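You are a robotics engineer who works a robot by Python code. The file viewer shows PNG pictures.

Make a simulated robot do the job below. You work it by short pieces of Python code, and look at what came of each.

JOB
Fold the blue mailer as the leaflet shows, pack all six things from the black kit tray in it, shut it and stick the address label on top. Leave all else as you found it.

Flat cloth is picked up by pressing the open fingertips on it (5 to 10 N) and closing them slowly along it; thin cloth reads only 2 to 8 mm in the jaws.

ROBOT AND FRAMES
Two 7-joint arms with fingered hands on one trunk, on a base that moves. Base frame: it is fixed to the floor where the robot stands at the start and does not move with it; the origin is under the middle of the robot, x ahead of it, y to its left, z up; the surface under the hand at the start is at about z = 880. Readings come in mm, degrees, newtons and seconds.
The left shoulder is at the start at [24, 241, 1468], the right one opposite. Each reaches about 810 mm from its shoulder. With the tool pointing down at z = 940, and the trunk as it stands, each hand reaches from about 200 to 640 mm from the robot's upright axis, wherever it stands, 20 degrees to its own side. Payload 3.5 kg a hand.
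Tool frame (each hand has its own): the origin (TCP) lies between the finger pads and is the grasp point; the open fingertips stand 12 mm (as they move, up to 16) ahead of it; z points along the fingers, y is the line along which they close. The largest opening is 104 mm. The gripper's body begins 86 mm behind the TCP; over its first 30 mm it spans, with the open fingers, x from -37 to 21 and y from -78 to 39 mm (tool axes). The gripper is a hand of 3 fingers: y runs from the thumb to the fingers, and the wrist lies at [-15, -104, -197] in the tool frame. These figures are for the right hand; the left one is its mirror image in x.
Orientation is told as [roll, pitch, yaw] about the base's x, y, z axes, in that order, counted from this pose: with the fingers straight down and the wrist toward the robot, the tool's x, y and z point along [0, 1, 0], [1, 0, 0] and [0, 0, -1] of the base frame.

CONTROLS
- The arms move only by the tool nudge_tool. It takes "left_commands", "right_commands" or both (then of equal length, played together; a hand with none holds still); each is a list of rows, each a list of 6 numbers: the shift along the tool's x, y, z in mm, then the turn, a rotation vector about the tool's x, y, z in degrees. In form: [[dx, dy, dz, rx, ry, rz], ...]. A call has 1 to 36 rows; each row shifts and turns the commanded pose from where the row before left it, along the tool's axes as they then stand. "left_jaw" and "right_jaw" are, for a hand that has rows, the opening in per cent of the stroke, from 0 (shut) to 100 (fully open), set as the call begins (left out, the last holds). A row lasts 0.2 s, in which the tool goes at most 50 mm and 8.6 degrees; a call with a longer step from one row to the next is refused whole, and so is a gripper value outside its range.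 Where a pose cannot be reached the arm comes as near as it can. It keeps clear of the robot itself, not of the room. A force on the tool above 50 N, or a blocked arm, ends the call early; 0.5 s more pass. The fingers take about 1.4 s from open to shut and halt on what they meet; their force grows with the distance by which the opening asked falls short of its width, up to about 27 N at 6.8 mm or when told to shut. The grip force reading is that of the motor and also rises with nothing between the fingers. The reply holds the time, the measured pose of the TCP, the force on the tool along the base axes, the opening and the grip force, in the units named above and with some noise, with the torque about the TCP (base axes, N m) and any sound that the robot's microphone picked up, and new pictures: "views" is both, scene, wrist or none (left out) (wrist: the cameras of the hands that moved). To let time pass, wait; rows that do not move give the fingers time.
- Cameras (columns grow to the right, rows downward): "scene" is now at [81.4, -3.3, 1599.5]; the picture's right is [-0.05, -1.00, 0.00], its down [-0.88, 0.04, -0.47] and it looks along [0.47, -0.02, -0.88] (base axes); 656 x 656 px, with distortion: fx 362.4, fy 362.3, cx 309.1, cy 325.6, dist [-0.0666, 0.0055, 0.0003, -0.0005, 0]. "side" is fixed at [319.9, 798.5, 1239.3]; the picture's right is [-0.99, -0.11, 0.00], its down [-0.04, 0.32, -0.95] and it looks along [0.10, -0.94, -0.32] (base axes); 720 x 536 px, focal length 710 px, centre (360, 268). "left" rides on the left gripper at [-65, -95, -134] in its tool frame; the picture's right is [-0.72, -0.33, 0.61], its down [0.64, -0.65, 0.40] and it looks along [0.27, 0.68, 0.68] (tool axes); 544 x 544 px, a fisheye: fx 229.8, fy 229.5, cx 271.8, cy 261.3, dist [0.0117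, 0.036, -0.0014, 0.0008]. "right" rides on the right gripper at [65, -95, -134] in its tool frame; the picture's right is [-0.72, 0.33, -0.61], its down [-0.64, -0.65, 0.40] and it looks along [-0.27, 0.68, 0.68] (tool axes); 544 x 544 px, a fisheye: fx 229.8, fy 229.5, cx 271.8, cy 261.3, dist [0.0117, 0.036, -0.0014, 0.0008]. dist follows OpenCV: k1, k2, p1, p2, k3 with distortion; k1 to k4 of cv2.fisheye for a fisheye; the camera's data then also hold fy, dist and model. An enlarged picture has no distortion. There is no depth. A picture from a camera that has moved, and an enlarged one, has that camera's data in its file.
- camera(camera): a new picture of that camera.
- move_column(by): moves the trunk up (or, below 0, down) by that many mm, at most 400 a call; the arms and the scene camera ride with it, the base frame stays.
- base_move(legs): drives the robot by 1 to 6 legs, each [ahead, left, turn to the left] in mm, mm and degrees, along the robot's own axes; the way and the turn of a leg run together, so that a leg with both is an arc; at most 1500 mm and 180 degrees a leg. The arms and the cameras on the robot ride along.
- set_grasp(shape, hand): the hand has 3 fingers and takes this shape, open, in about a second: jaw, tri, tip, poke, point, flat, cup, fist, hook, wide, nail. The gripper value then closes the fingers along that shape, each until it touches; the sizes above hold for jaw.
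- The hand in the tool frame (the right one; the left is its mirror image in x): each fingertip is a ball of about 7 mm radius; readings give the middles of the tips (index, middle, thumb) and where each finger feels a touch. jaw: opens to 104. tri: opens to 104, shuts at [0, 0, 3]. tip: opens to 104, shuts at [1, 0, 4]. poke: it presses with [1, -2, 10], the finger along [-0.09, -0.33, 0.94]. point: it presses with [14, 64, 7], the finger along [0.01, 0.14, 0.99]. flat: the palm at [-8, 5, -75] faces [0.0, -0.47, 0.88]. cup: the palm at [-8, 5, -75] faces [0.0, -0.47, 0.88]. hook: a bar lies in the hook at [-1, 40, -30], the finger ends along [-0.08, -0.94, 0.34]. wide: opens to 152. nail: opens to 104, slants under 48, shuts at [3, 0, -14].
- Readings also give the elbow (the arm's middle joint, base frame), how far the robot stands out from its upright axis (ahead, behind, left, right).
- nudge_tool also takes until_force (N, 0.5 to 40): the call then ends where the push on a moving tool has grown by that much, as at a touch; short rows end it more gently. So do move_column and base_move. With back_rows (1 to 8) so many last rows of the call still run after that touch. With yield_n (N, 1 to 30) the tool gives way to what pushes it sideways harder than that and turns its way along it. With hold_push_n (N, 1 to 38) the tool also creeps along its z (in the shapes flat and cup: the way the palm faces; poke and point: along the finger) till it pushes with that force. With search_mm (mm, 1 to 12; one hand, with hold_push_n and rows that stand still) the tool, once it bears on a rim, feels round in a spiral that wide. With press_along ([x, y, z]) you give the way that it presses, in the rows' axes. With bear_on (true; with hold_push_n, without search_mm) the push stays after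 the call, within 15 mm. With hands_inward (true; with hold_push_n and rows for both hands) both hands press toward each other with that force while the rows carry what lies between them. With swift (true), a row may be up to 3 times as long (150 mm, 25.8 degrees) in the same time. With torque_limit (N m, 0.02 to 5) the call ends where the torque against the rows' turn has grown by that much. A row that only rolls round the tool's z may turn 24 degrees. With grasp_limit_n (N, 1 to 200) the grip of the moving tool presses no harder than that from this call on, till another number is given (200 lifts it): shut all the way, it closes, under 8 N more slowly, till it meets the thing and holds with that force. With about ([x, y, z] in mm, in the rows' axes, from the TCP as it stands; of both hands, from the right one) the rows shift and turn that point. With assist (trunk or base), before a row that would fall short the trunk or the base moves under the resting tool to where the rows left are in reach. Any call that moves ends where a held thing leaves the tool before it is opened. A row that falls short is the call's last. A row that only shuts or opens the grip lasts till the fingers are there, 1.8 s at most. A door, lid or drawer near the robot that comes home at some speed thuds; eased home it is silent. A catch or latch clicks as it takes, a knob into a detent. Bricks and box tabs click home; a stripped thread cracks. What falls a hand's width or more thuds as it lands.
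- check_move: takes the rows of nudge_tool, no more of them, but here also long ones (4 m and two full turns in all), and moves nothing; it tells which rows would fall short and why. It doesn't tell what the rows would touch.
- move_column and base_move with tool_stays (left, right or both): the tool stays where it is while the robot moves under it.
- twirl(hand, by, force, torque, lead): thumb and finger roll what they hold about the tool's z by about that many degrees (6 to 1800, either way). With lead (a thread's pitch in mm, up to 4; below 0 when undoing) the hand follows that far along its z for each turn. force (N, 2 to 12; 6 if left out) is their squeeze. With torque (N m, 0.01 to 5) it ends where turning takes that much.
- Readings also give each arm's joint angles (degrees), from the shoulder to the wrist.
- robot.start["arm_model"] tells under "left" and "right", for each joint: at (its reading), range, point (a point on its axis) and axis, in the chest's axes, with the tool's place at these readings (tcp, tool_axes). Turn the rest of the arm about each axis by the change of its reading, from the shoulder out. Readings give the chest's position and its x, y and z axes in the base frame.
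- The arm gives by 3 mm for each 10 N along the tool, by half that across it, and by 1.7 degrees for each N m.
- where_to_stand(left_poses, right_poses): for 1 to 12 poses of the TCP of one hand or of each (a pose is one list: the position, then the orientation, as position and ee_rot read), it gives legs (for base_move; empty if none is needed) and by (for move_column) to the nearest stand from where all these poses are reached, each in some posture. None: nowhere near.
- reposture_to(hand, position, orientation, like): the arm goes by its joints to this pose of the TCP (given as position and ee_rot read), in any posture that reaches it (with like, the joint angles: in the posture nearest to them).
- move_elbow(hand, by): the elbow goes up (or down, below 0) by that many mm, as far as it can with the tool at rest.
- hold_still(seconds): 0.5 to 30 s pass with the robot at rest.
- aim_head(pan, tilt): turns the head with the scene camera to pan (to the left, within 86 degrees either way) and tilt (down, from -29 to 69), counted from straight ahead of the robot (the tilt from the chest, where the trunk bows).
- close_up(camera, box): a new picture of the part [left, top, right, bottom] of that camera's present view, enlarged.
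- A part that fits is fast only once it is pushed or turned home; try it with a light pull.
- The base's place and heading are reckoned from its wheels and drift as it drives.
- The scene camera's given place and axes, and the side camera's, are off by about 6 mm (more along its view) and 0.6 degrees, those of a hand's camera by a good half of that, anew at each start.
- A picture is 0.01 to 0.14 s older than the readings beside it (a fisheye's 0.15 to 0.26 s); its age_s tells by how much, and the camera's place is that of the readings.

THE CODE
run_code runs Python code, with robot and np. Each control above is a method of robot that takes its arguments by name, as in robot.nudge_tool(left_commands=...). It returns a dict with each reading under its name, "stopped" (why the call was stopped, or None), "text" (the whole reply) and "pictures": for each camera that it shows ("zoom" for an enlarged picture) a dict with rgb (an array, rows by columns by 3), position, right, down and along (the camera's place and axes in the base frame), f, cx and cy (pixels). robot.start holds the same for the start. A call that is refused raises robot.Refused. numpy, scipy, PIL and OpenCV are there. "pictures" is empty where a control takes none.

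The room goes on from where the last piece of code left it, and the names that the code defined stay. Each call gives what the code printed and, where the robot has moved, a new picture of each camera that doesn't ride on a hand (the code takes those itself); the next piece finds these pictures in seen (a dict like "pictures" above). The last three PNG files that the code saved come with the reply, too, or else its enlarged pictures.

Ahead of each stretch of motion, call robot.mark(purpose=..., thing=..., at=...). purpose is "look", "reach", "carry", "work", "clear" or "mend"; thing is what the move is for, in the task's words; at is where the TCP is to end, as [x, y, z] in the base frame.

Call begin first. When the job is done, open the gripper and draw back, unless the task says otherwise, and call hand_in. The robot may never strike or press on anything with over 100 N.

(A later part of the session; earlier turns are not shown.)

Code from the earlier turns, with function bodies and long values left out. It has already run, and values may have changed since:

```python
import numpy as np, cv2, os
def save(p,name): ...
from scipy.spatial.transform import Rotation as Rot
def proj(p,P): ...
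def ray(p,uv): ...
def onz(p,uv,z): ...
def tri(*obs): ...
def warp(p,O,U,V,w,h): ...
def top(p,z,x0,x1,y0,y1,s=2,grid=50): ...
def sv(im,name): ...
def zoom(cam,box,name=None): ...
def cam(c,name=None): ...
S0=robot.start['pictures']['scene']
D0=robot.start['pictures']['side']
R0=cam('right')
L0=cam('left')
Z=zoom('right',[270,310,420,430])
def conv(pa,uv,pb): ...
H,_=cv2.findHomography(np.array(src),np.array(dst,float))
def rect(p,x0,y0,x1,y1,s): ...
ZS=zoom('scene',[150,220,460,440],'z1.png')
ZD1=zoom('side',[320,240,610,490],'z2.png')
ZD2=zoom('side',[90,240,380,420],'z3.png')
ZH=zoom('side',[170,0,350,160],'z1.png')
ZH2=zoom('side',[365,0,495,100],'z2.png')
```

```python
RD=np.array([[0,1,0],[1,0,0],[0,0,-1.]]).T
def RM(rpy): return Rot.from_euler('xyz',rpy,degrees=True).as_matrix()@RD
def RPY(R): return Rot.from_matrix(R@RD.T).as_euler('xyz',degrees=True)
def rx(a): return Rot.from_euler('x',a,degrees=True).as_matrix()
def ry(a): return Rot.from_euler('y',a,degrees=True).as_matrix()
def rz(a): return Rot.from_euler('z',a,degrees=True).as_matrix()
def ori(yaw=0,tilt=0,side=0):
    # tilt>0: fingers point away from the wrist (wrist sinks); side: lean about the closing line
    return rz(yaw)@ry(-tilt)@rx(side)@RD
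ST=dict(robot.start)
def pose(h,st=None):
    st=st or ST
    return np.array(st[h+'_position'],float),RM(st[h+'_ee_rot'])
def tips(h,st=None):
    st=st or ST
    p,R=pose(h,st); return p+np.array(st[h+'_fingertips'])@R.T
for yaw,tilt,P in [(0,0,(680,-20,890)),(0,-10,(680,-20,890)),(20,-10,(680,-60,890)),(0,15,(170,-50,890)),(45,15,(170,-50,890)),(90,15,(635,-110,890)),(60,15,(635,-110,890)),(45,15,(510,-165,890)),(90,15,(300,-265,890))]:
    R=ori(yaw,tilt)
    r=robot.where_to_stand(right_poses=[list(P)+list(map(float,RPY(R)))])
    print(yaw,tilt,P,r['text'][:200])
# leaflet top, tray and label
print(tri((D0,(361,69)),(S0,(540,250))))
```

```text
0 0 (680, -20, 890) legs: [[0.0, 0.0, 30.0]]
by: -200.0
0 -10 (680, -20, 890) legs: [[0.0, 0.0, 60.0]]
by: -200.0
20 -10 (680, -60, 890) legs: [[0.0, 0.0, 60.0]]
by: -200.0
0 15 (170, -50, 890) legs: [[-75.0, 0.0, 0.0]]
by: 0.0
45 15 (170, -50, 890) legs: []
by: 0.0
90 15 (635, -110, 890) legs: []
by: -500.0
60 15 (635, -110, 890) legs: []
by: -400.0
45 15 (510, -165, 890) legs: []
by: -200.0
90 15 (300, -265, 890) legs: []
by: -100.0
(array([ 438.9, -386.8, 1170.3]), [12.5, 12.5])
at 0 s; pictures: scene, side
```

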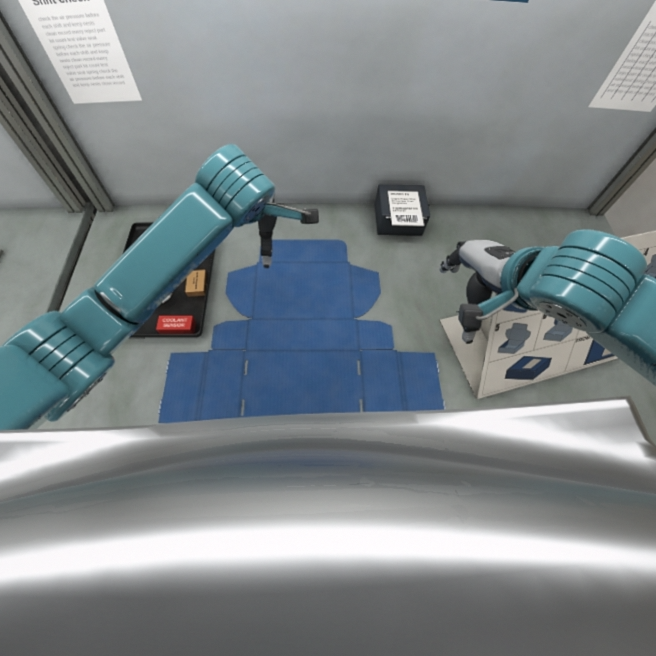

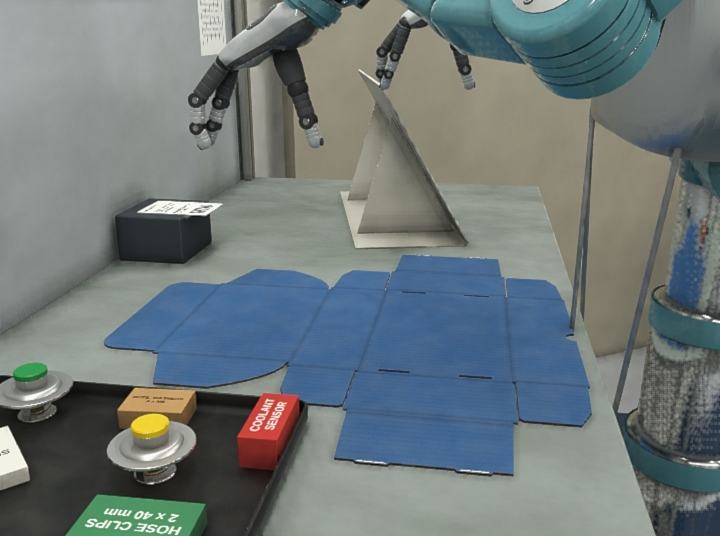

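```python
Hi=np.linalg.inv(H)
def leafdir(a,b,w=1):
    q=Hi@np.array([a,b,w]); 
    return ((q[0]-Z['cx']*q[2])/Z['f'])*Z['right']+((q[1]-Z['cy']*q[2])/Z['f'])*Z['down']+q[2]*Z['along']
eu=leafdir(1,0,0);ev=leafdir(0,1,0);e0=leafdir(0,0,1)
d=leafdir(-15,1030); s=(884-Z['position'][2])/d[2]
LF=lambda a,b: Z['position']+s*leafdir(a,b)
for ab in [(-15,1030),(1235,1030),(-15,-40),(1235,-40)]: print(ab,LF(*ab),proj(D0,LF(*ab)),proj(S0,LF(*ab)))
print(onz(S0,(476,399),884),onz(S0,(441,319),884),onz(R0,(208,412),884),onz(R0,(349,434),884),onz(R0,(233,320),884))
AM=robot.start['arm_model']
def fk(h,q,chest=None,st=None):
    st=st or ST
    m=AM[h]; R=np.eye(3); t=np.zeros(3); pts=[]
    for i in range(7):
        a=np.array(m['axis'][i]); a=a/np.linalg.norm(a); p=np.array(m['point'][i])
        pts.append(R@p+t)
        Ri=Rot.from_rotvec(a*np.radians(q[i]-m['at'][i])).as_matrix()
        t=t+R@(p-Ri@p); R=R@Ri
    P=R@np.array(m['tcp'])+t; A=R@np.array(m['tool_axes']).T
    C=np.array(st['chest axes']).T; c=np.array(st['chest position'] if chest is None else chest)
    return C@P+c, C@A, np.array(pts)@C.T+c
print(fk('left',ST['left_joint angles']))
for nm,h,P,R in [('Lwing','left',(595,120,890),ori(15,-8)),('Lwing0','left',(595,120,890),ori(0,-8)),('Ltop','left',(360,120,1110),ori(0,0)),('Lover','left',(260,120,1080),ori(0,0)),('Rhold','right',(260,-80,890),ori(60,15))]:
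    r=robot.where_to_stand(**{h+'_poses':[list(P)+list(map(float,RPY(R)))]}); print(nm,r['text'])
r=robot.where_to_stand(left_poses=[[595,120,890]+list(map(float,RPY(ori(0,-8)))),[360,120,1110,0,0,0],[270,120,1080,0,0,0]],right_poses=[[260,-80,890]+list(map(float,RPY(ori(60,15))))]);print(r['text'])
```

```text
(-15, 1030) [ 261.2 -360.2  884. ] [[469.8 250.9]] [[479.6 403.8]]
(1235, 1030) [ 340.9 -762.7  885.3] [[427.3 196.1]] [[639.1 357. ]]
(-15, -40) [ 410.8 -330.7 1151.4] [[381.6  88.6]] [[506.5 264.5]]
(1235, -40) [ 490.5 -733.2 1152.7] [[359.2  72.4]] [[697.7 224.3]]
[ 271.5 -355.3  884. ] [ 460.4 -322.6  884. ] [ 261.8 -354.7  884. ] [ 341.7 -774.5  884. ] [ 446.5 -316.1  884. ]
(array([ 505.3,   42.1, 1118.7]), array([[-0.,  1., -0.],
       [ 1.,  0.,  0.],
       [ 0., -0., -1.]]), array([[  23. ,  173.1, 1467.9],
       [  23. ,  240.1, 1467.9],
       [  78.3,  252.8, 1397.4],
       [ 224.1,  261.3, 1242.4],
       [ 292.9,  198.4, 1250.9],
       [ 400.9,   57.1, 1316. ],
       [ 433.9,   57.2, 1272.1]]))
Lwing legs: []
by: -300.0
Lwing0 legs: []
by: -300.0
Ltop legs: []
by: 0.0
Lover legs: []
by: 100.0
Rhold legs: []
by: 0.0
legs: [[-150.0, 0.0, 0.0], [0.0, 0.0, -30.0]]
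by: -400.0
at 0 s; pictures: scene, side
```

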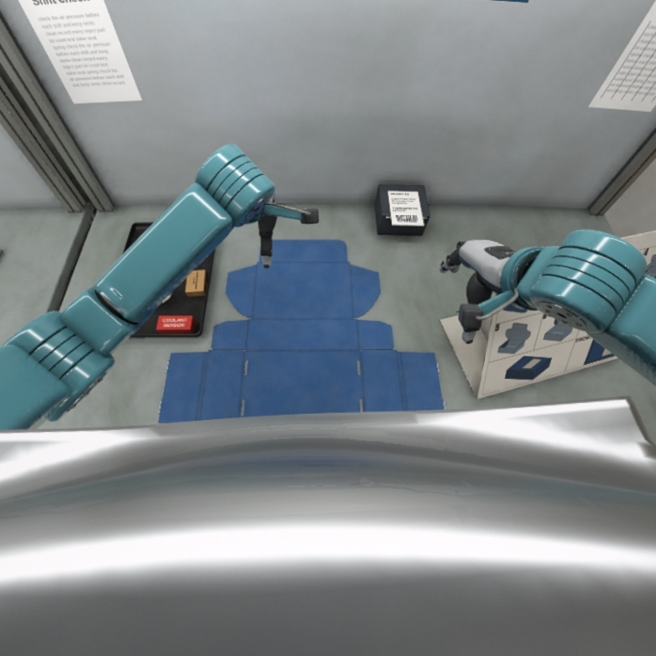

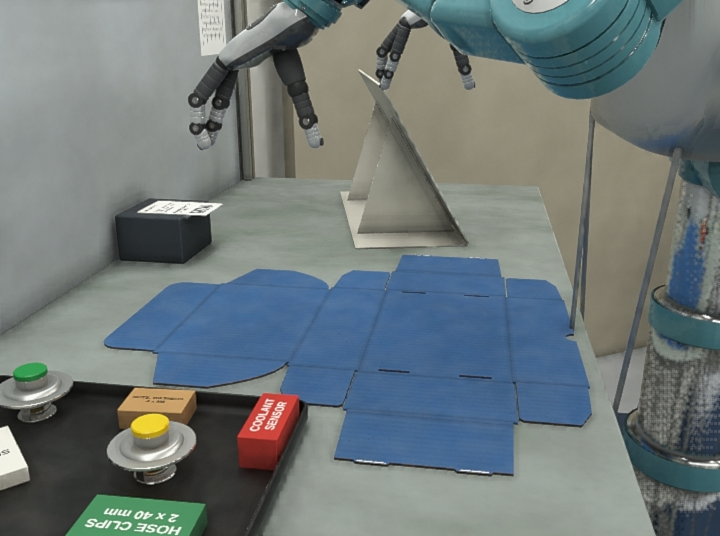

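```python
def wts(h,P,R):
    r=robot.where_to_stand(**{h+'_poses':[list(map(float,P))+list(map(float,RPY(R)))]}); return r['text'].replace('\n',' ')
for x in range(460,860,30): print(x,wts('left',(x,225,890),ori(0,0)))
from scipy.optimize import least_squares
def ik(h,P,R,chest,q0=None,w=0.02):
    m=AM[h]; rg=np.array(m['range']); q0=np.array(ST[h+'_joint angles'] if q0 is None else q0,float)
    def f(q):
        p,A,_=fk(h,q,chest); return np.r_[p-P,Rot.from_matrix(A@R.T).as_rotvec()*200,w*(q-q0)]
    s=least_squares(f,np.clip(q0,rg[:,0]+1.1,rg[:,1]-1.1),bounds=(rg[:,0]+1,rg[:,1]-1))
    return s.x,np.linalg.norm(s.fun[:6]),fk(h,s.x,chest)[2]
for dz in [0,-100,-200]:
    q,e,pts=ik('left',np.array([595,120,890.]),ori(0,-8),[3,0,1468+dz]); print(dz,q,round(e,1),pts[3])
def rows_to(P0,R0,P1,R1,vmax=45,wmax=8,n=None):
    rv=Rot.from_matrix(R0.T@R1).as_rotvec()
    if n is None: n=max(1,int(np.ceil(max(np.linalg.norm(P1-P0)/vmax,np.degrees(np.linalg.norm(rv))/wmax))))
    return [(P0+(P1-P0)*k/n, R0@Rot.from_rotvec(rv*k/n).as_matrix()) for k in range(1,n+1)]
def torows(P0,R0,seq):
    out=[]
    for P,R in seq:
        out.append([float(v) for v in np.r_[R0.T@(P-P0),np.degrees(Rot.from_matrix(R0.T@R).as_rotvec())]]); P0,R0=P,R
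    return out
p,R=pose('left')
print(robot.check_move(left_commands=torows(p,R,[(np.array([520,120,890.]),ori(0,0)),(np.array([550,120,890.]),ori(0,0)),(np.array([595,120,890.]),ori(0,-8))]))['text'])
```

```text
460 legs: [] by: -100.0
490 legs: [] by: -100.0
520 legs: [] by: -200.0
550 legs: [] by: -200.0
580 legs: [] by: -200.0
610 legs: [] by: -300.0
640 legs: [] by: -300.0
670 legs: [] by: -400.0
700 legs: [] by: -500.0
730 legs: [] by: -500.0
760 legs: [[0.0, 75.0, 0.0], [0.0, 0.0, -60.0]] by: -200.0
790 legs: [[0.0, 150.0, 0.0], [0.0, 0.0, -60.0]] by: -200.0
820 legs: [[0.0, 150.0, 0.0], [0.0, 0.0, -60.0]] by: -200.0
850 legs: [[0.0, 75.0, 0.0], [0.0, 0.0, -60.0]] by: -200.0
0 [ 48.6  -5.6 -46.2  11.4  16.6 -25.5  31.6] 38.0 [ 258.   190.7 1283.3]
-100 [ 50.8  -0.3 -42.7  31.9  18.5 -49.5  28.4] 0.0 [ 268.2  219.5 1191.2]
-200 [ 50.7   7.1 -41.1  58.5  20.  -71.5  31.2] 0.0 [ 268.2  259.1 1091. ]
left hand would fall short: row 3 (row 3: the arm is stretched; short by 40.0 mm and 7.0 degrees; the last pose is in reach with the trunk moved by -150.0 mm; with assist the robot looks for a place from which the rows are in reach)
left fingertips at the last pose, as now bent (base frame): [[652.0, 114.0, 880.0], [652.0, 131.0, 879.0], [536.0, 120.0, 897.0]]
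at 0 s; pictures: scene, side
```

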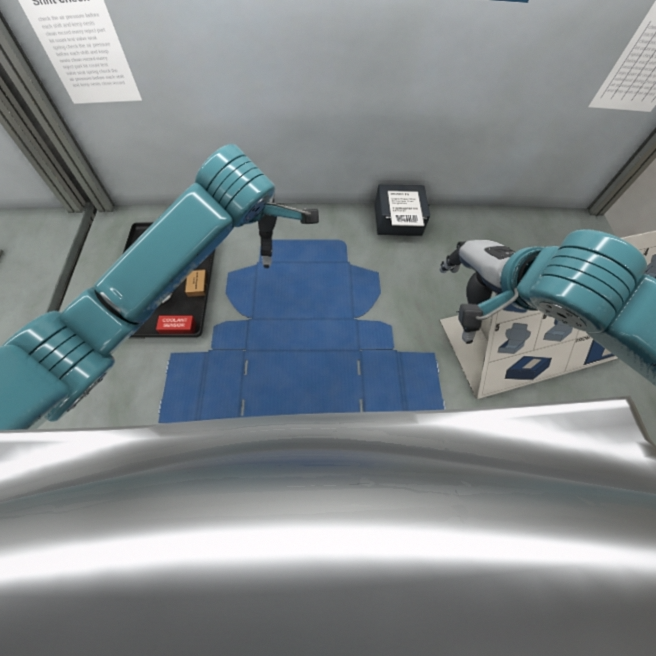

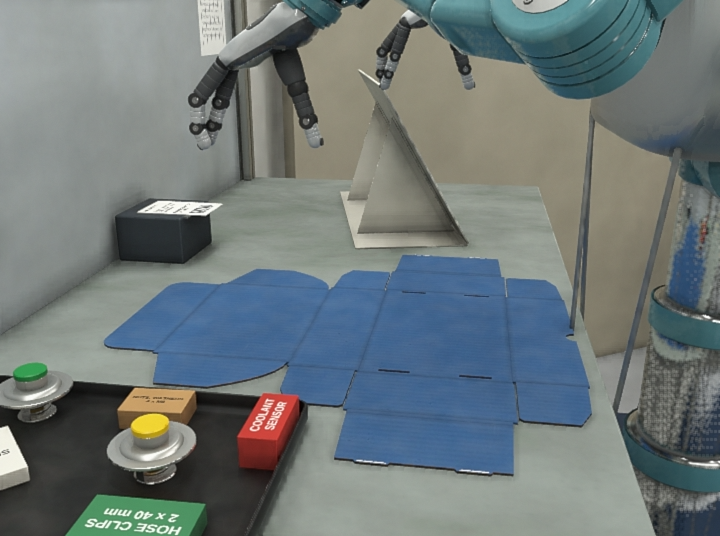

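```python
LOG=[]
def upd(r,show=True):
    global ST
    ST=dict(r); LOG.append({k:v for k,v in r.items() if k!='pictures'})
    if show:
        print('t',r['time'],'stopped:',r['stopped'])
        for h in ('left','right'):
            print(' ',h[0].upper(),np.array(r[h+'_position']),np.array(r[h+'_ee_rot']),'F',np.array(r[h+'_contact_force']),'w',r[h+'_gripper_width'],'g',r[h+'_grasp_force'],'elb',np.array(r[h+'_elbow']).round())
    return r
OBS=[]
OBS.append(dict(st=dict(robot.start),pics=dict(ZH=ZH,ZH2=ZH2,ZS=ZS,R0=R0,L0=L0)))
robot.mark(purpose='reach',thing='blue mailer, back wall',at=[600,120,895])
r=upd(robot.set_grasp(shape='nail',hand='left'))
r=upd(robot.move_column(by=-130)); print(r['text'])
```

```text
t 0.9 stopped: None
  L [ 506.3   42.2 1117.7] [0. 0. 0.] F [ 0.1  0.8 -0.3] w 102.8 g 0.1 elb [ 225.  262. 1242.]
  R [ 334.8 -239.1 1155.5] [ 0.   0.1 -0.1] F [ 0.   0.1 -0.4] w 103.6 g 0.2 elb [  73. -476. 1279.]
t 3.0 stopped: None
  L [504.5  41.9 989.5] [0. 0. 0.] F [-0.5 -0.3  0.2] w 103.7 g 0.0 elb [ 196.  218. 1080.]
  R [ 336.7 -237.7 1016.1] [0.3 1.7 0.1] F [-0.1  0.8 -0.7] w 103.6 g 0.1 elb [  62. -448. 1118.]
time: 3.0
left_position: [504.5, 41.9, 989.5]
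left_ee_rot: [0.0, 0.0, 0.0]
left_contact_force: [-0.5, -0.3, 0.2]
left_moment: [0.04, -0.01, -0.01]
left_gripper_width: 103.7
left_grasp_force: 0.0
left_shape: nail
left_fingertips: [[-1.2, 58.0, 2.2], [9.5, -4.2, -46.7], [0.4, -59.8, 2.6]]
left_joint angles: [30.1, -1.5, -34.5, 95.0, -6.6, -87.9, 34.2]
left_elbow: [195.6, 217.5, 1080.2]
right_position: [336.7, -237.7, 1016.1]
right_ee_rot: [0.3, 1.7, 0.1]
right_contact_force: [-0.1, 0.8, -0.7]
right_moment: [0.0, -0.01, 0.01]
right_gripper_width: 103.6
right_grasp_force: 0.1
right_shape: jaw
right_fingertips: [[5.3, 58.3, 3.3], [-11.6, 58.6, 4.1], [-0.1, -59.0, 2.5]]
right_joint angles: [2.4, 45.5, -20.4, 144.0, 20.1, -91.1, 46.2]
right_elbow: [62.5, -448.4, 1118.1]
trunk travel left (down, up): [-432.0, 322.0]
robot x, y, heading: [-2.0, 0.5, -0.0]
stands out: [573.0, 240.0, 302.0, 520.0]
chest position: [16.6, -0.8, 1337.7]
chest axes: [[0.9989, 0.0, -0.0462], [0.0, 1.0, -0.0002], [0.0462, 0.0002, 0.9989]]
head pan, tilt: [-2.8, 62.2]
at 3 s; pictures: scene, side
```

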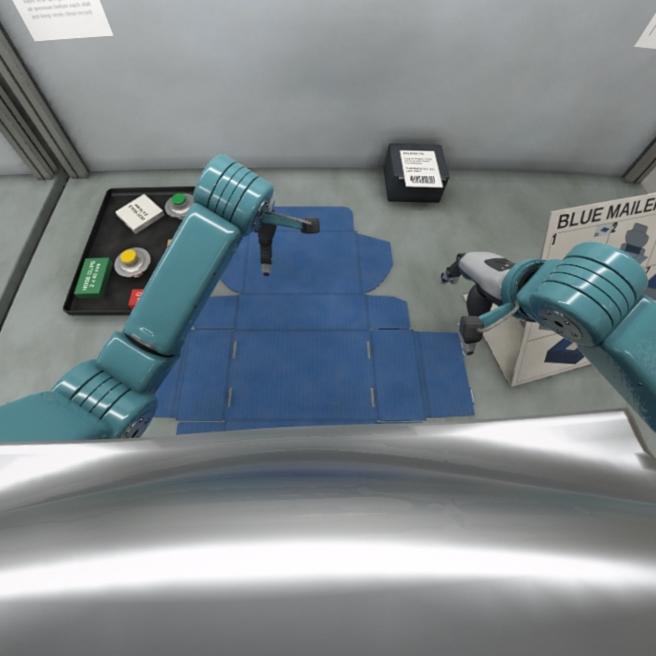

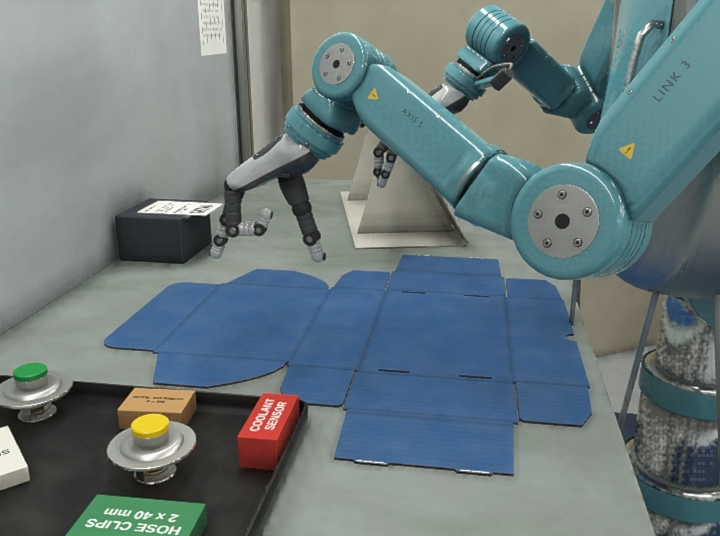

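```python
def zoomat(c,P,half,base=None):
    b=base or cam(c); uv=proj(b,P)[0]; h,w=b['rgb'].shape[:2]
    hx=half; hy=half*h/w
    x0=np.clip(uv[0]-hx,0,w-2*hx); y0=np.clip(uv[1]-hy,0,h-2*hy)
    return zoom(c,[x0,y0,x0+2*hx,y0+2*hy])
def over(p,pts,rad=7,col=(255,0,0),im=None):
    im=p['rgb'].copy() if im is None else im
    for P in np.atleast_2d(pts):
        uv=proj(p,P)[0]; d=(P-p['position'])@p['along']
        if np.all(np.abs(uv)<5000):
            cv2.circle(im,(int(round(uv[0]*8)),int(round(uv[1]*8))),int(p['f']*rad/d*8),col,1,cv2.LINE_AA,3)
    return im
T=np.r_[tips('left'),tips('right')]
A1=zoomat('side',tips('left').mean(0),75); A2=zoomat('side',tips('right').mean(0),60)
A3=zoomat('scene',tips('left')[2],55); A4=zoomat('scene',tips('right').mean(0),60)
A5=cam('left');A6=cam('right'); A7=cam('scene')
OBS.append(dict(st=dict(ST),pics=dict(A1=A1,A2=A2,A3=A3,A4=A4,A5=A5,A6=A6,A7=A7)))
sv(np.hstack([over(A1,T),over(A2,T)]),'z1.png'); sv(np.hstack([over(A3,T),over(A4,T)]),'z2.png'); sv(np.hstack([over(A5,T),over(A6,T)]),'z3.png')
for p in (A1,A2,A3,A4): print(proj(p,T))
```

```text
Traceback (most recent call last):
  File "code12", line 19, in <module>
    sv(np.hstack([over(A1,T),over(A2,T)]),'z1.png'); sv(np.hstack([over(A3,T),over(A4,T)]),'z2.png'); sv(np.hstack([over(A5,T),over(A6,T)]),'z3.png')
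                                                                                                                    ~~~~^^^^^^
  File "code12", line 12, in over
    cv2.circle(im,(int(round(uv[0]*8)),int(round(uv[1]*8))),int(p['f']*rad/d*8),col,1,cv2.LINE_AA,3)
    ~~~~~~~~~~^^^^^^^^^^^^^^^^^^^^^^^^^^^^^^^^^^^^^^^^^^^^^^^^^^^^^^^^^^^^^^^^^^^^^^^^^^^^^^^^^^^^^^
cv2.error: OpenCV(4.12.0) /io/opencv/modules/imgproc/src/drawing.cpp:1912: error: (-215:Assertion failed) radius >= 0 && thickness <= MAX_THICKNESS && 0 <= shift && shift <= XY_SHIFT in function 'circle'
at 3 s; pictures: z1.png, z2.png
```

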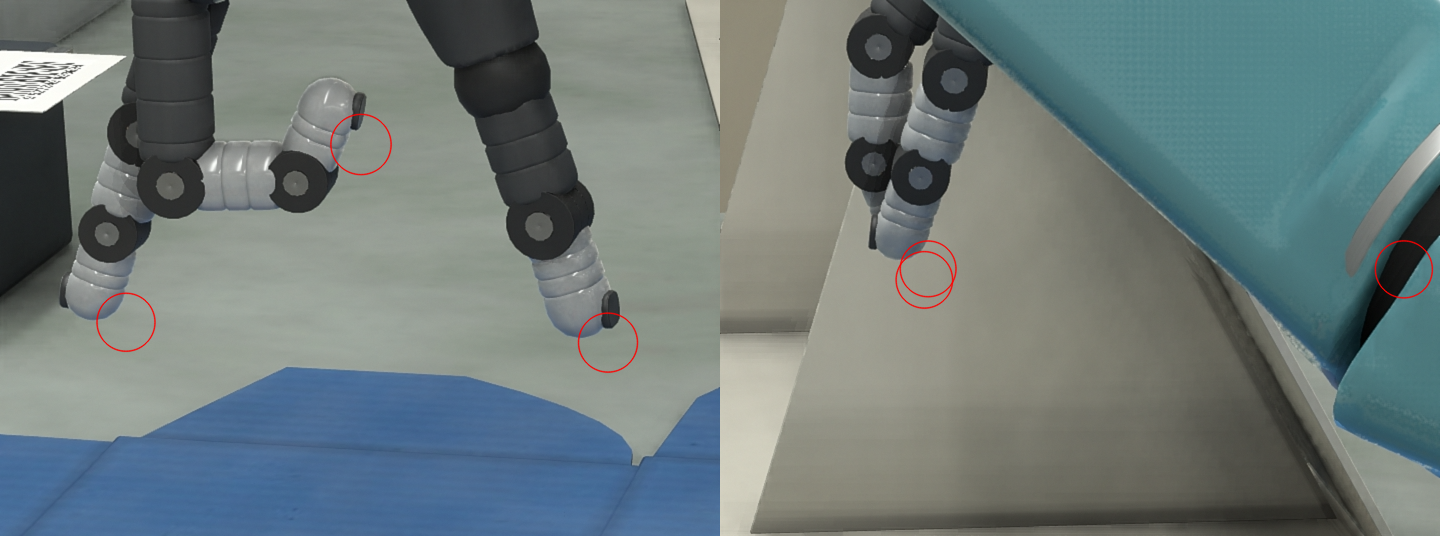

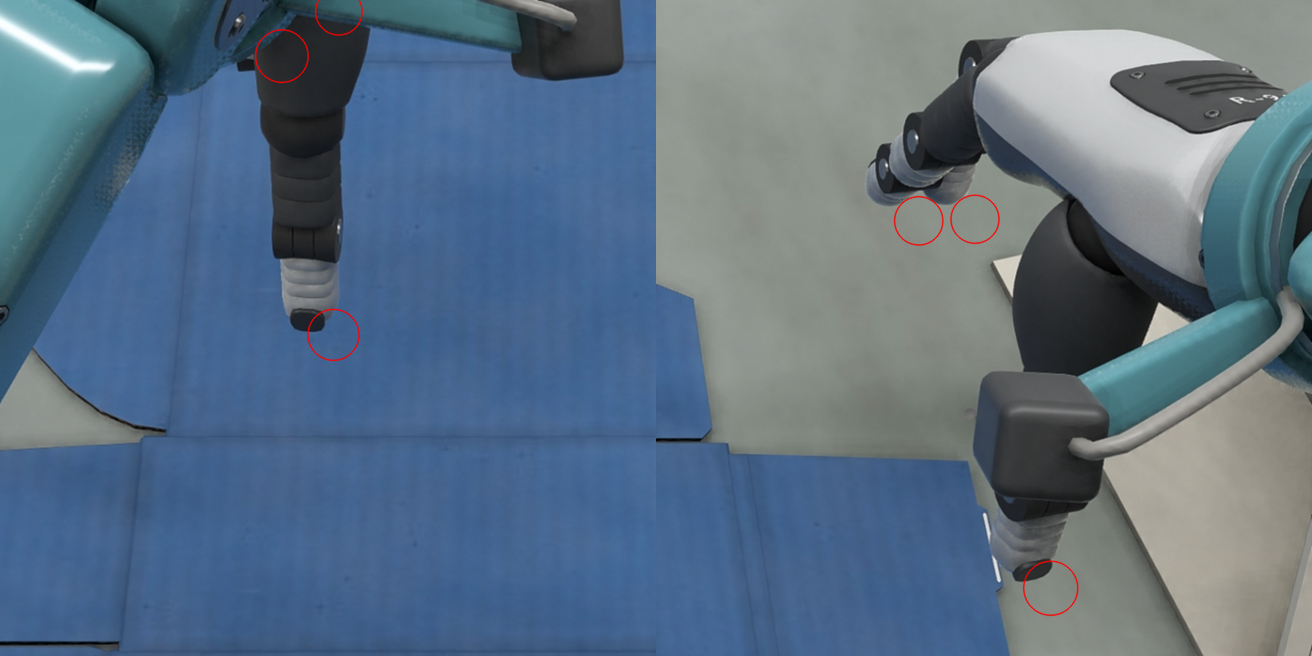

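```python
def over(p,pts,rad=7,col=(255,0,0),im=None):
    im=p['rgb'].copy() if im is None else im
    for P in np.atleast_2d(pts):
        uv=proj(p,P)[0]; d=np.linalg.norm(P-p['position']) if p.get('model')=='fisheye' else (P-p['position'])@p['along']
        if d>1 and np.all(np.abs(uv)<5000):
            cv2.circle(im,(int(round(uv[0]*8)),int(round(uv[1]*8))),int(p['f']*rad/d*8),col,1,cv2.LINE_AA,3)
    return im
LM={'iLf':(406,282),'iRf':(368,-287),'wL':(606,169),'wR':(585,-196),'lidR':(619,-129),'lidL':(629,98),'eR':(440,-204),'eL':(461,193),'sRf':(345,-121),'sLf':(358,117),'iRn':(219,-280),'iLn':(248,289),'sRn':(260,-117),'fR':(158,-191)}
base={c:cam(c) for c in ('scene','side','left','right')}
PZ={}; rowsim=[]
for c in base:
    row=[]
    for k,(x,y) in LM.items():
        P=np.array([x,y,885.]); uv=proj(base[c],P)[0]; h,w=base[c]['rgb'].shape[:2]
        ok=20<uv[0]<w-20 and 20<uv[1]<h-20 and (c in('scene','side') or np.hypot(uv[0]-272,uv[1]-261)<255)
        if ok:
            z=zoomat(c,P,60 if c=='side' else 45,base[c]); PZ[c,k]=z
            im=warp(z,[x+30,y+30,885],[0,-1/3,0],[-1/3,0,0],180,180).copy()
        else: im=np.zeros((180,180,3),np.uint8)
        cv2.putText(im,c[:2]+' '+k,(2,12),0,0.45,(255,0,0),1); cv2.rectangle(im,(0,0),(179,179),(0,0,0),1); row.append(im)
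    rowsim.append(row)
sv(np.vstack([np.hstack(r[:7]) for r in rowsim]),'z1.png'); sv(np.vstack([np.hstack(r[7:]) for r in rowsim]),'z2.png')
B1=zoomat('left',tips('left')[2],45);B2=zoomat('left',tips('left')[0],45);B3=zoomat('right',tips('right')[2],45);B4=zoomat('right',tips('right')[0],45);B5=zoomat('right',tips('left').mean(0),50);B6=zoomat('left',tips('right').mean(0),60)
sv(np.vstack([np.hstack([over(b,T) for b in (B1,B2,B6)]),np.hstack([over(b,T) for b in (B3,B4,B5)])]),'z3.png')
```

```text
at 3 s; pictures: z1.png, z2.png, z3.png
```

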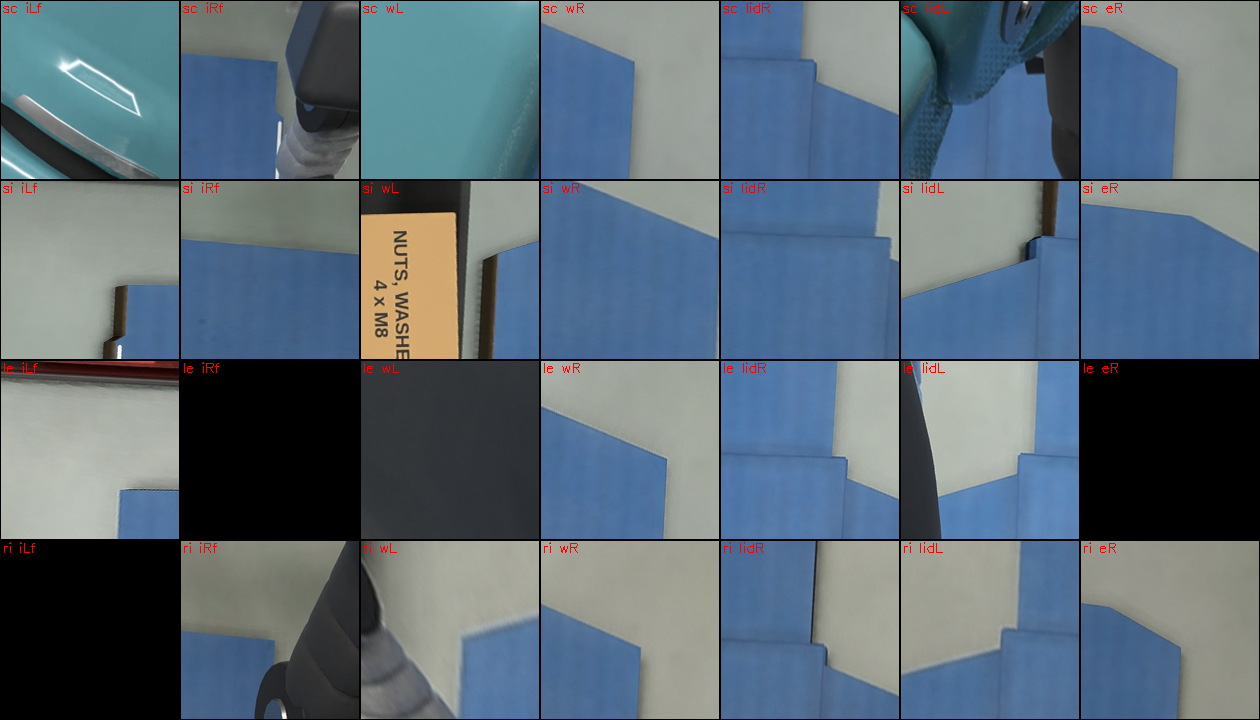

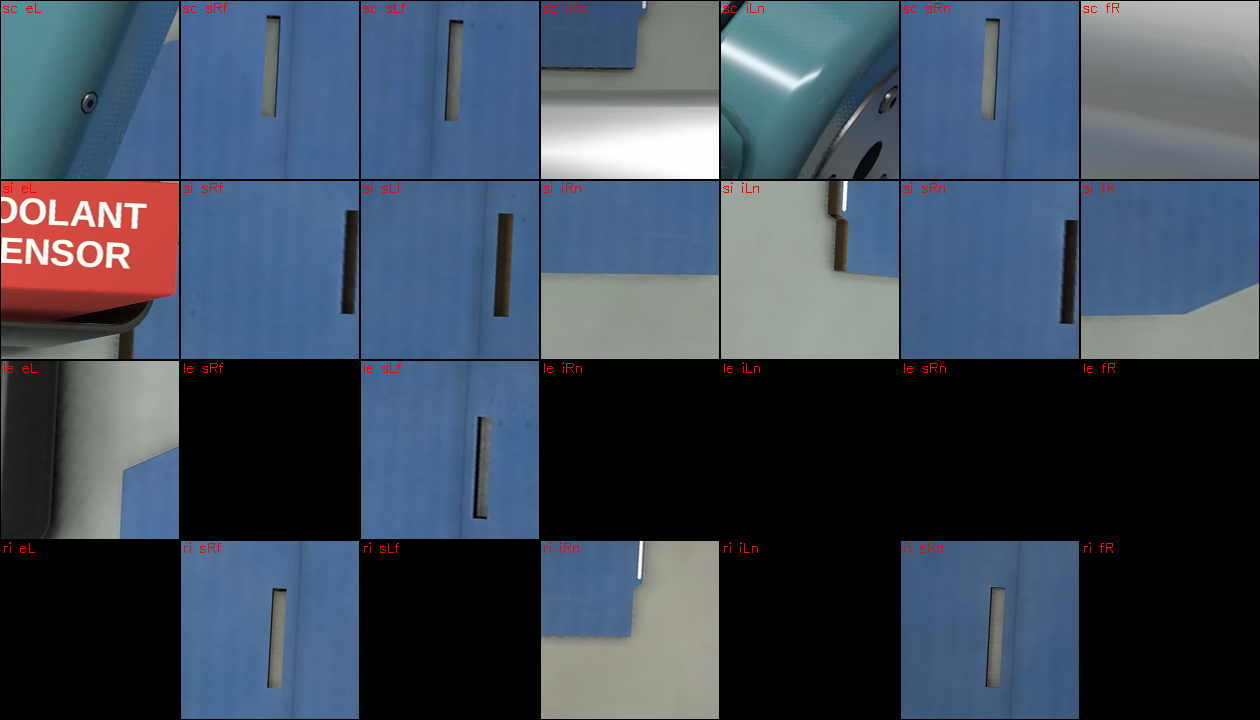

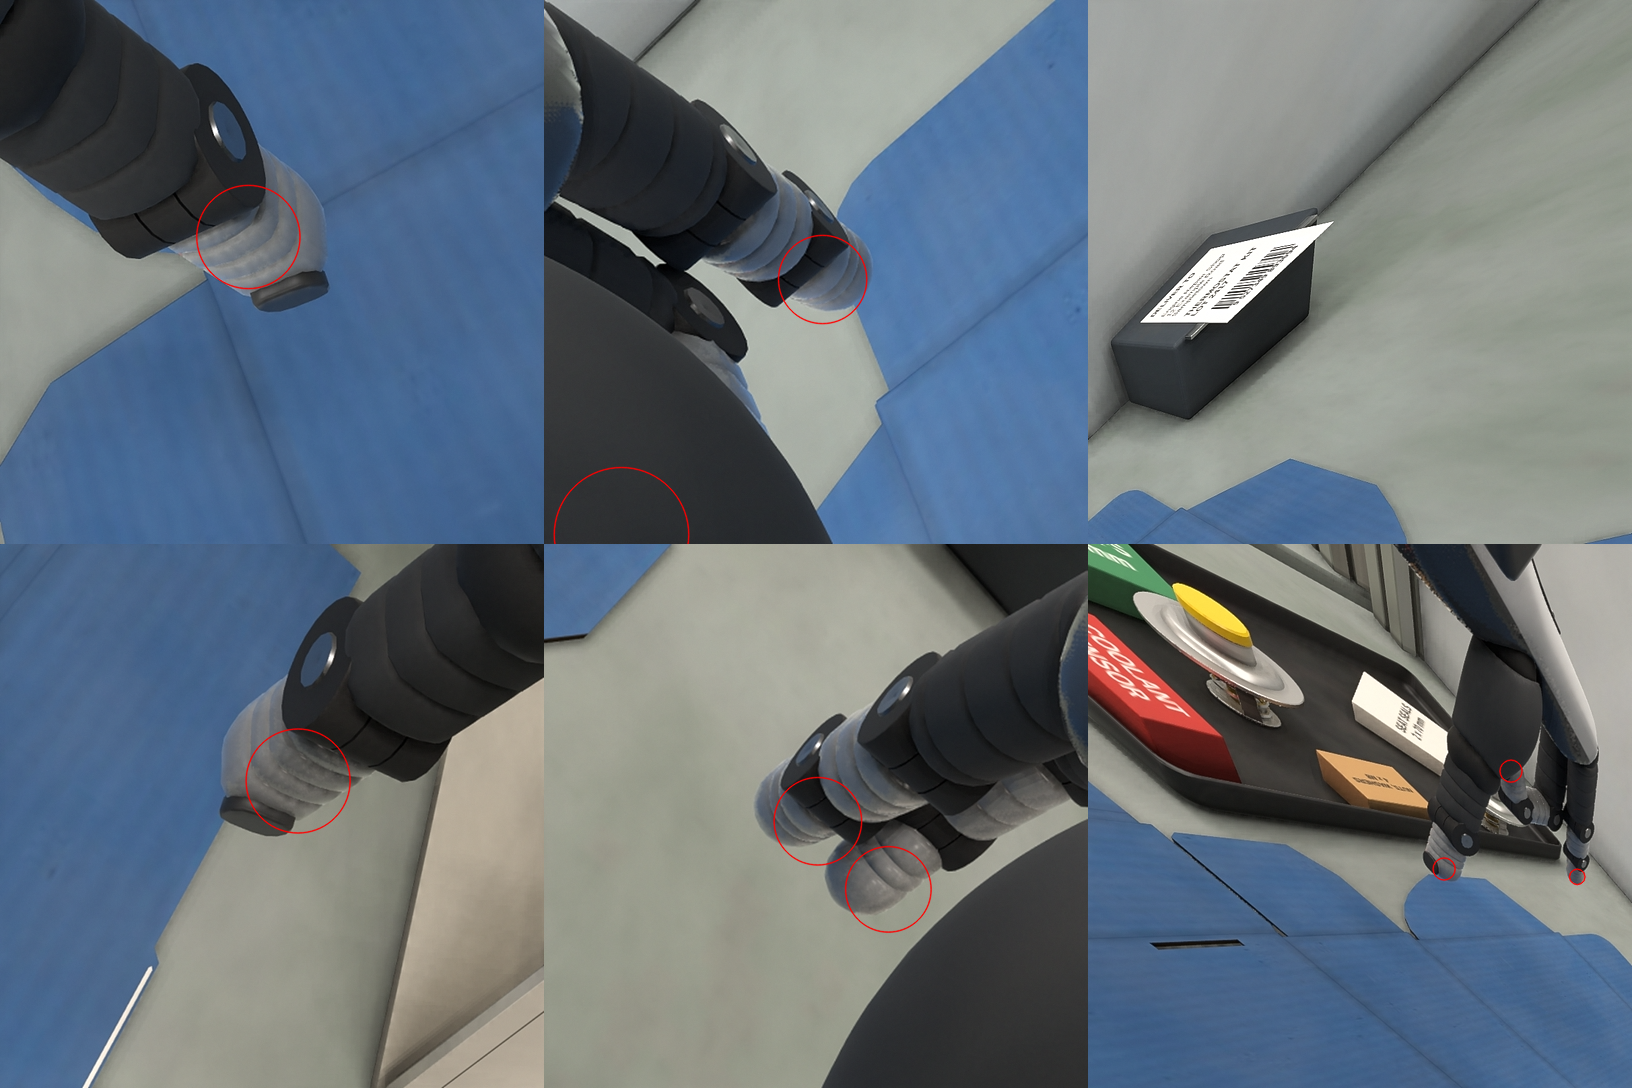

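```python
keys=list(LM)
picks={'scene':{'iRf':(277,62),'wR':(634,62),'lidR':(817,82),'eR':(1178,69),'sRf':(271,66),'sLf':(454,70),'iRn':(635,68),'sRn':(990,69)},
'side':{'iLf':(127,286),'wL':(497,254),'wR':(718,239),'lidR':(891,259),'lidL':(1037,259),'sRf':(350,262),'sLf':(504,265),'sRn':(1069,271),'iLn':(847,271)},
'left':{'iLf':(121,490),'wR':(667,459),'lidR':(847,478),'lidL':(1018,474),'sLf':(483,468),'eL':(123,470)},
'right':{'iRf':(274,641),'wL':(463,638),'wR':(640,648),'lidR':(826,665),'lidL':(1001,648),'eR':(1181,648),'sRf':(277,638),'iRn':(630,637),'sRn':(995,637)}}
obsL=[];obsT=[]
for ri,c in enumerate(['scene','side','left','right']):
    for k,(u,v) in picks[c].items():
        u-=180*(keys.index(k)%7); v-=180*ri; x,y=LM[k]
        P=np.array([x+30-v/3,y+30-u/3,885.]); obsL.append((c,base[c],proj(base[c],P)[0],k,0.5))
# start pictures
for k,uv in {'iLf':(47,376),'iRf':(600,376),'wL':(167,207),'wR':(482,207),'sLf':(205.7,405),'sRf':(440,405)}.items(): obsL.append(('scene',ZS,uv,k,1.0))
for k,(u,v) in {'iRf':(1031,574),'iRn':(1020,796),'wL':(346,215),'wR':(893,246),'sLf':(424.5,587),'sRf':(781.5,607),'sRn':(775,735),'eR':(907,465)}.items():
    obsL.append(('right',R0,proj(R0,[750-v/1.5,400-u/1.5,883])[0],k,1.2))
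for k,(u,v) in {'iLf':(290,597),'wR':(919,347),'sLf':(508,648),'eR':(931,541),'eL':(408,515)}.items():
    obsL.append(('left',L0,proj(L0,[850-v/1.3,500-u/1.3,883])[0],k,1.2))
TL,TR=tips('left'),tips('right'); TL0,TR0=tips('left',robot.start),tips('right',robot.start)
obsT=[('side',A1,(95,291),TL[0],.7),('side',A1,(329,106),TL[1],.7),('side',A1,(577,308),TL[2],.7),('side',A2,(182,231),TR[0],.7),
('scene',A3,(309,300),TL[2],.8),('scene',A4,(235,182),TR[0],.8),('scene',A4,(291,181),TR[1],.8),('scene',A4,(368,550),TR[2],1),
('side',ZH,(540,471),TL0[2],.8),('side',ZH2,(119,457),TR0[0],.8),('side',ZH2,(567,456),TR0[2],.8),('scene',ZS,(249,187),TL0[2],1.2),
('left',B1,(274,243),TL[2],1),('left',B2,(284,266),TL[0],.6),('right',B3,(274,226),TR[2],1),('right',B4,(255,259),TR[0],.6),('right',B4,(324,328),TR[1],.6),('right',B5,(356,324),TL[2],1.2),('right',B5,(489,330),TL[0],1.2)]
CAL={c:np.zeros(6) for c in base}
def fix(p,c,cal=None):
    x=(cal or CAL)[c]; A=np.array([p['right'],p['down'],p['along']],float).T
    q=dict(p); q['position']=np.array(p['position'])+A@x[:3]; B=A@Rot.from_rotvec(np.radians(x[3:])).as_matrix()
    q['right'],q['down'],q['along']=B[:,0],B[:,1],B[:,2]; return q
def perr(p,uv,P):
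    o,d=ray(p,uv); v=P-o; e=v-d*(v@d); return np.array([e@p['right'],e@p['down'],e@p['along']])
CN=['scene','side','left','right']
def solve(zprior=None):
    def unpack(x): return {c:x[6*i:6*i+6] for i,c in enumerate(CN)},x[24],{k:x[25+2*i:27+2*i] for i,k in enumerate(keys)}
    def f(x):
        cal,z,L=unpack(x); r=[]
        for c,p,uv,k,s in obsL: r+=list(perr(fix(p,c,cal),uv,np.r_[L[k],z])/s)
        for c,p,uv,P,s in obsT: r+=list(perr(fix(p,c,cal),uv,P)/s)
        for c in CN:
            s=1 if c in('scene','side') else .6
            r+=list(cal[c]/np.array([5,5,8,.5,.5,.5])/s)
        for k in keys: r+=list((L[k]-LM[k])/100)
        if zprior: r.append((z-zprior)/0.4)
        return np.array(r)
    s=least_squares(f,np.r_[np.zeros(24),885,np.array([LM[k] for k in keys],float).ravel()])
    return (*unpack(s.x),s)
cal,zt,LL,s=solve(); print(zt,np.sqrt(np.mean(s.fun**2)),np.sqrt(np.diag(np.linalg.inv(s.jac.T@s.jac)))[24:29])
for c in CN: print(c,np.round(cal[c],2).tolist())
print({k:np.round(v,1).tolist() for k,v in LL.items()})
print([round(float(np.linalg.norm(perr(fix(p,c,cal),uv,P))),1) for c,p,uv,P,_ in obsT])
print([round(float(np.linalg.norm(perr(fix(p,c,cal),uv,np.r_[LL[k],zt]))),1) for c,p,uv,k,_ in obsL])
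CAL=cal
```

```text
882.52077921975 0.6025279127464455 [0.5 0.7 0.9 0.6 0.6]
scene [6.1, 7.25, -3.3, -0.29, 0.02, 0.18]
side [4.57, 3.21, 7.7, -0.37, 0.07, 0.15]
left [-1.95, 2.3, 4.84, -0.0, 0.23, 0.06]
right [2.63, 1.12, -2.19, -0.29, 0.19, -0.52]
{'iLf': [394.9, 274.7], 'iRf': [365.1, -295.3], 'wL': [601.1, 161.2], 'wR': [582.5, -203.7], 'lidR': [609.9, -137.6], 'lidL': [621.7, 91.4], 'eR': [435.3, -212.4], 'eL': [456.3, 185.3], 'sRf': [341.7, -127.1], 'sLf': [354.2, 110.0], 'iRn': [214.4, -287.4], 'iLn': [244.6, 282.1], 'sRn': [255.8, -122.6], 'fR': [158.0, -191.0]}
[0.8, 0.5, 1.2, 1.0, 0.4, 0.8, 0.6, 1.3, 0.6, 1.3, 0.9, 0.6, 1.0, 0.4, 1.8, 0.9, 0.7, 2.1, 1.2]
[0.3, 0.5, 0.4, 0.2, 0.0, 0.2, 0.2, 0.1, 0.1, 0.3, 0.3, 0.2, 0.3, 0.2, 0.3, 0.3, 0.0, 0.5, 0.6, 0.4, 0.1, 0.4, 0.5, 0.3, 0.1, 0.5, 0.4, 0.1, 0.3, 0.2, 0.5, 0.4, 0.3, 0.7, 1.3, 0.8, 0.3, 0.2, 1.1, 2.0, 0.8, 3.1, 1.1, 1.2, 1.3, 3.3, 3.1, 1.1, 1.9, 1.0, 2.5]
at 3 s; pictures: none, as the robot has not moved
```

```python
_zoom=zoom; _cam=cam
def zoom(c,box,name=None):
    p=fix(_zoom(c,box),c)
    if name: save(p,name)
    return p
def cam(c,name=None):
    p=fix(_cam(c),c)
    if name: save(p,name)
    return p
ZT=879.6
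BX=dict(c=np.array([304.8,-6.5,ZT]),yaw=-3.0)
def B(x,y=None,z=None):
    v=np.array(x if y is None else [x,y,z],float); return BX['c']+v@rz(BX['yaw']).T
def Binv(P): return (np.array(P)-BX['c'])@rz(BX['yaw'])
def btop(p,z,x0,x1,y0,y1,s=3,grid=20):
    w=int((y1-y0)*s);h=int((x1-x0)*s); Rz=rz(BX['yaw'])
    im=warp(p,B(x1,y1,z),Rz@[0,-1/s,0],Rz@[-1/s,0,0],w,h).copy()
    for x in range(int(np.ceil(x0/grid))*grid,int(x1)+1,grid):
        v=int(round((x1-x)*s))
        for y in range(int(np.ceil(y0/grid))*grid,int(y1)+1,grid):
            cv2.circle(im,(int(round((y1-y)*s)),v),1,(255,255,0),-1)
        cv2.putText(im,str(x),(2,v+4),0,0.4,(255,0,0),1)
    for y in range(int(np.ceil(y0/grid))*grid,int(y1)+1,grid):
        cv2.putText(im,str(y),(int((y1-y)*s)-12,12),0,0.4,(255,0,0),1)
    return im
za=zoom('scene',[290,190,490,440]); sv(btop(za,3,-100,420,-300,0,2.5),'z1.png')
zb=zoom('side',[320,320,610,490]); sv(btop(zb,3,-170,170,60,300,4),'z2.png')
zc=zoom('side',[90,300,330,420]); sv(btop(zc,3,140,420,40,210,4),'z3.png')
print({k:Binv(np.r_[v,zt])[:2].round(1).tolist() for k,v in LL.items()})
```

```text
{'iLf': [75.2, 285.6], 'iRf': [75.3, -285.2], 'wL': [287.1, 183.0], 'wR': [287.7, -182.4], 'lidR': [311.5, -115.0], 'lidL': [311.3, 114.3], 'eR': [141.1, -198.8], 'eL': [141.2, 199.4], 'sRf': [43.1, -118.5], 'sLf': [43.2, 118.9], 'iRn': [-75.6, -285.2], 'iLn': [-75.2, 285.0], 'sRn': [-42.9, -118.5], 'fR': [-136.9, -191.9]}
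at 3 s; pictures: z1.png, z2.png, z3.png
```

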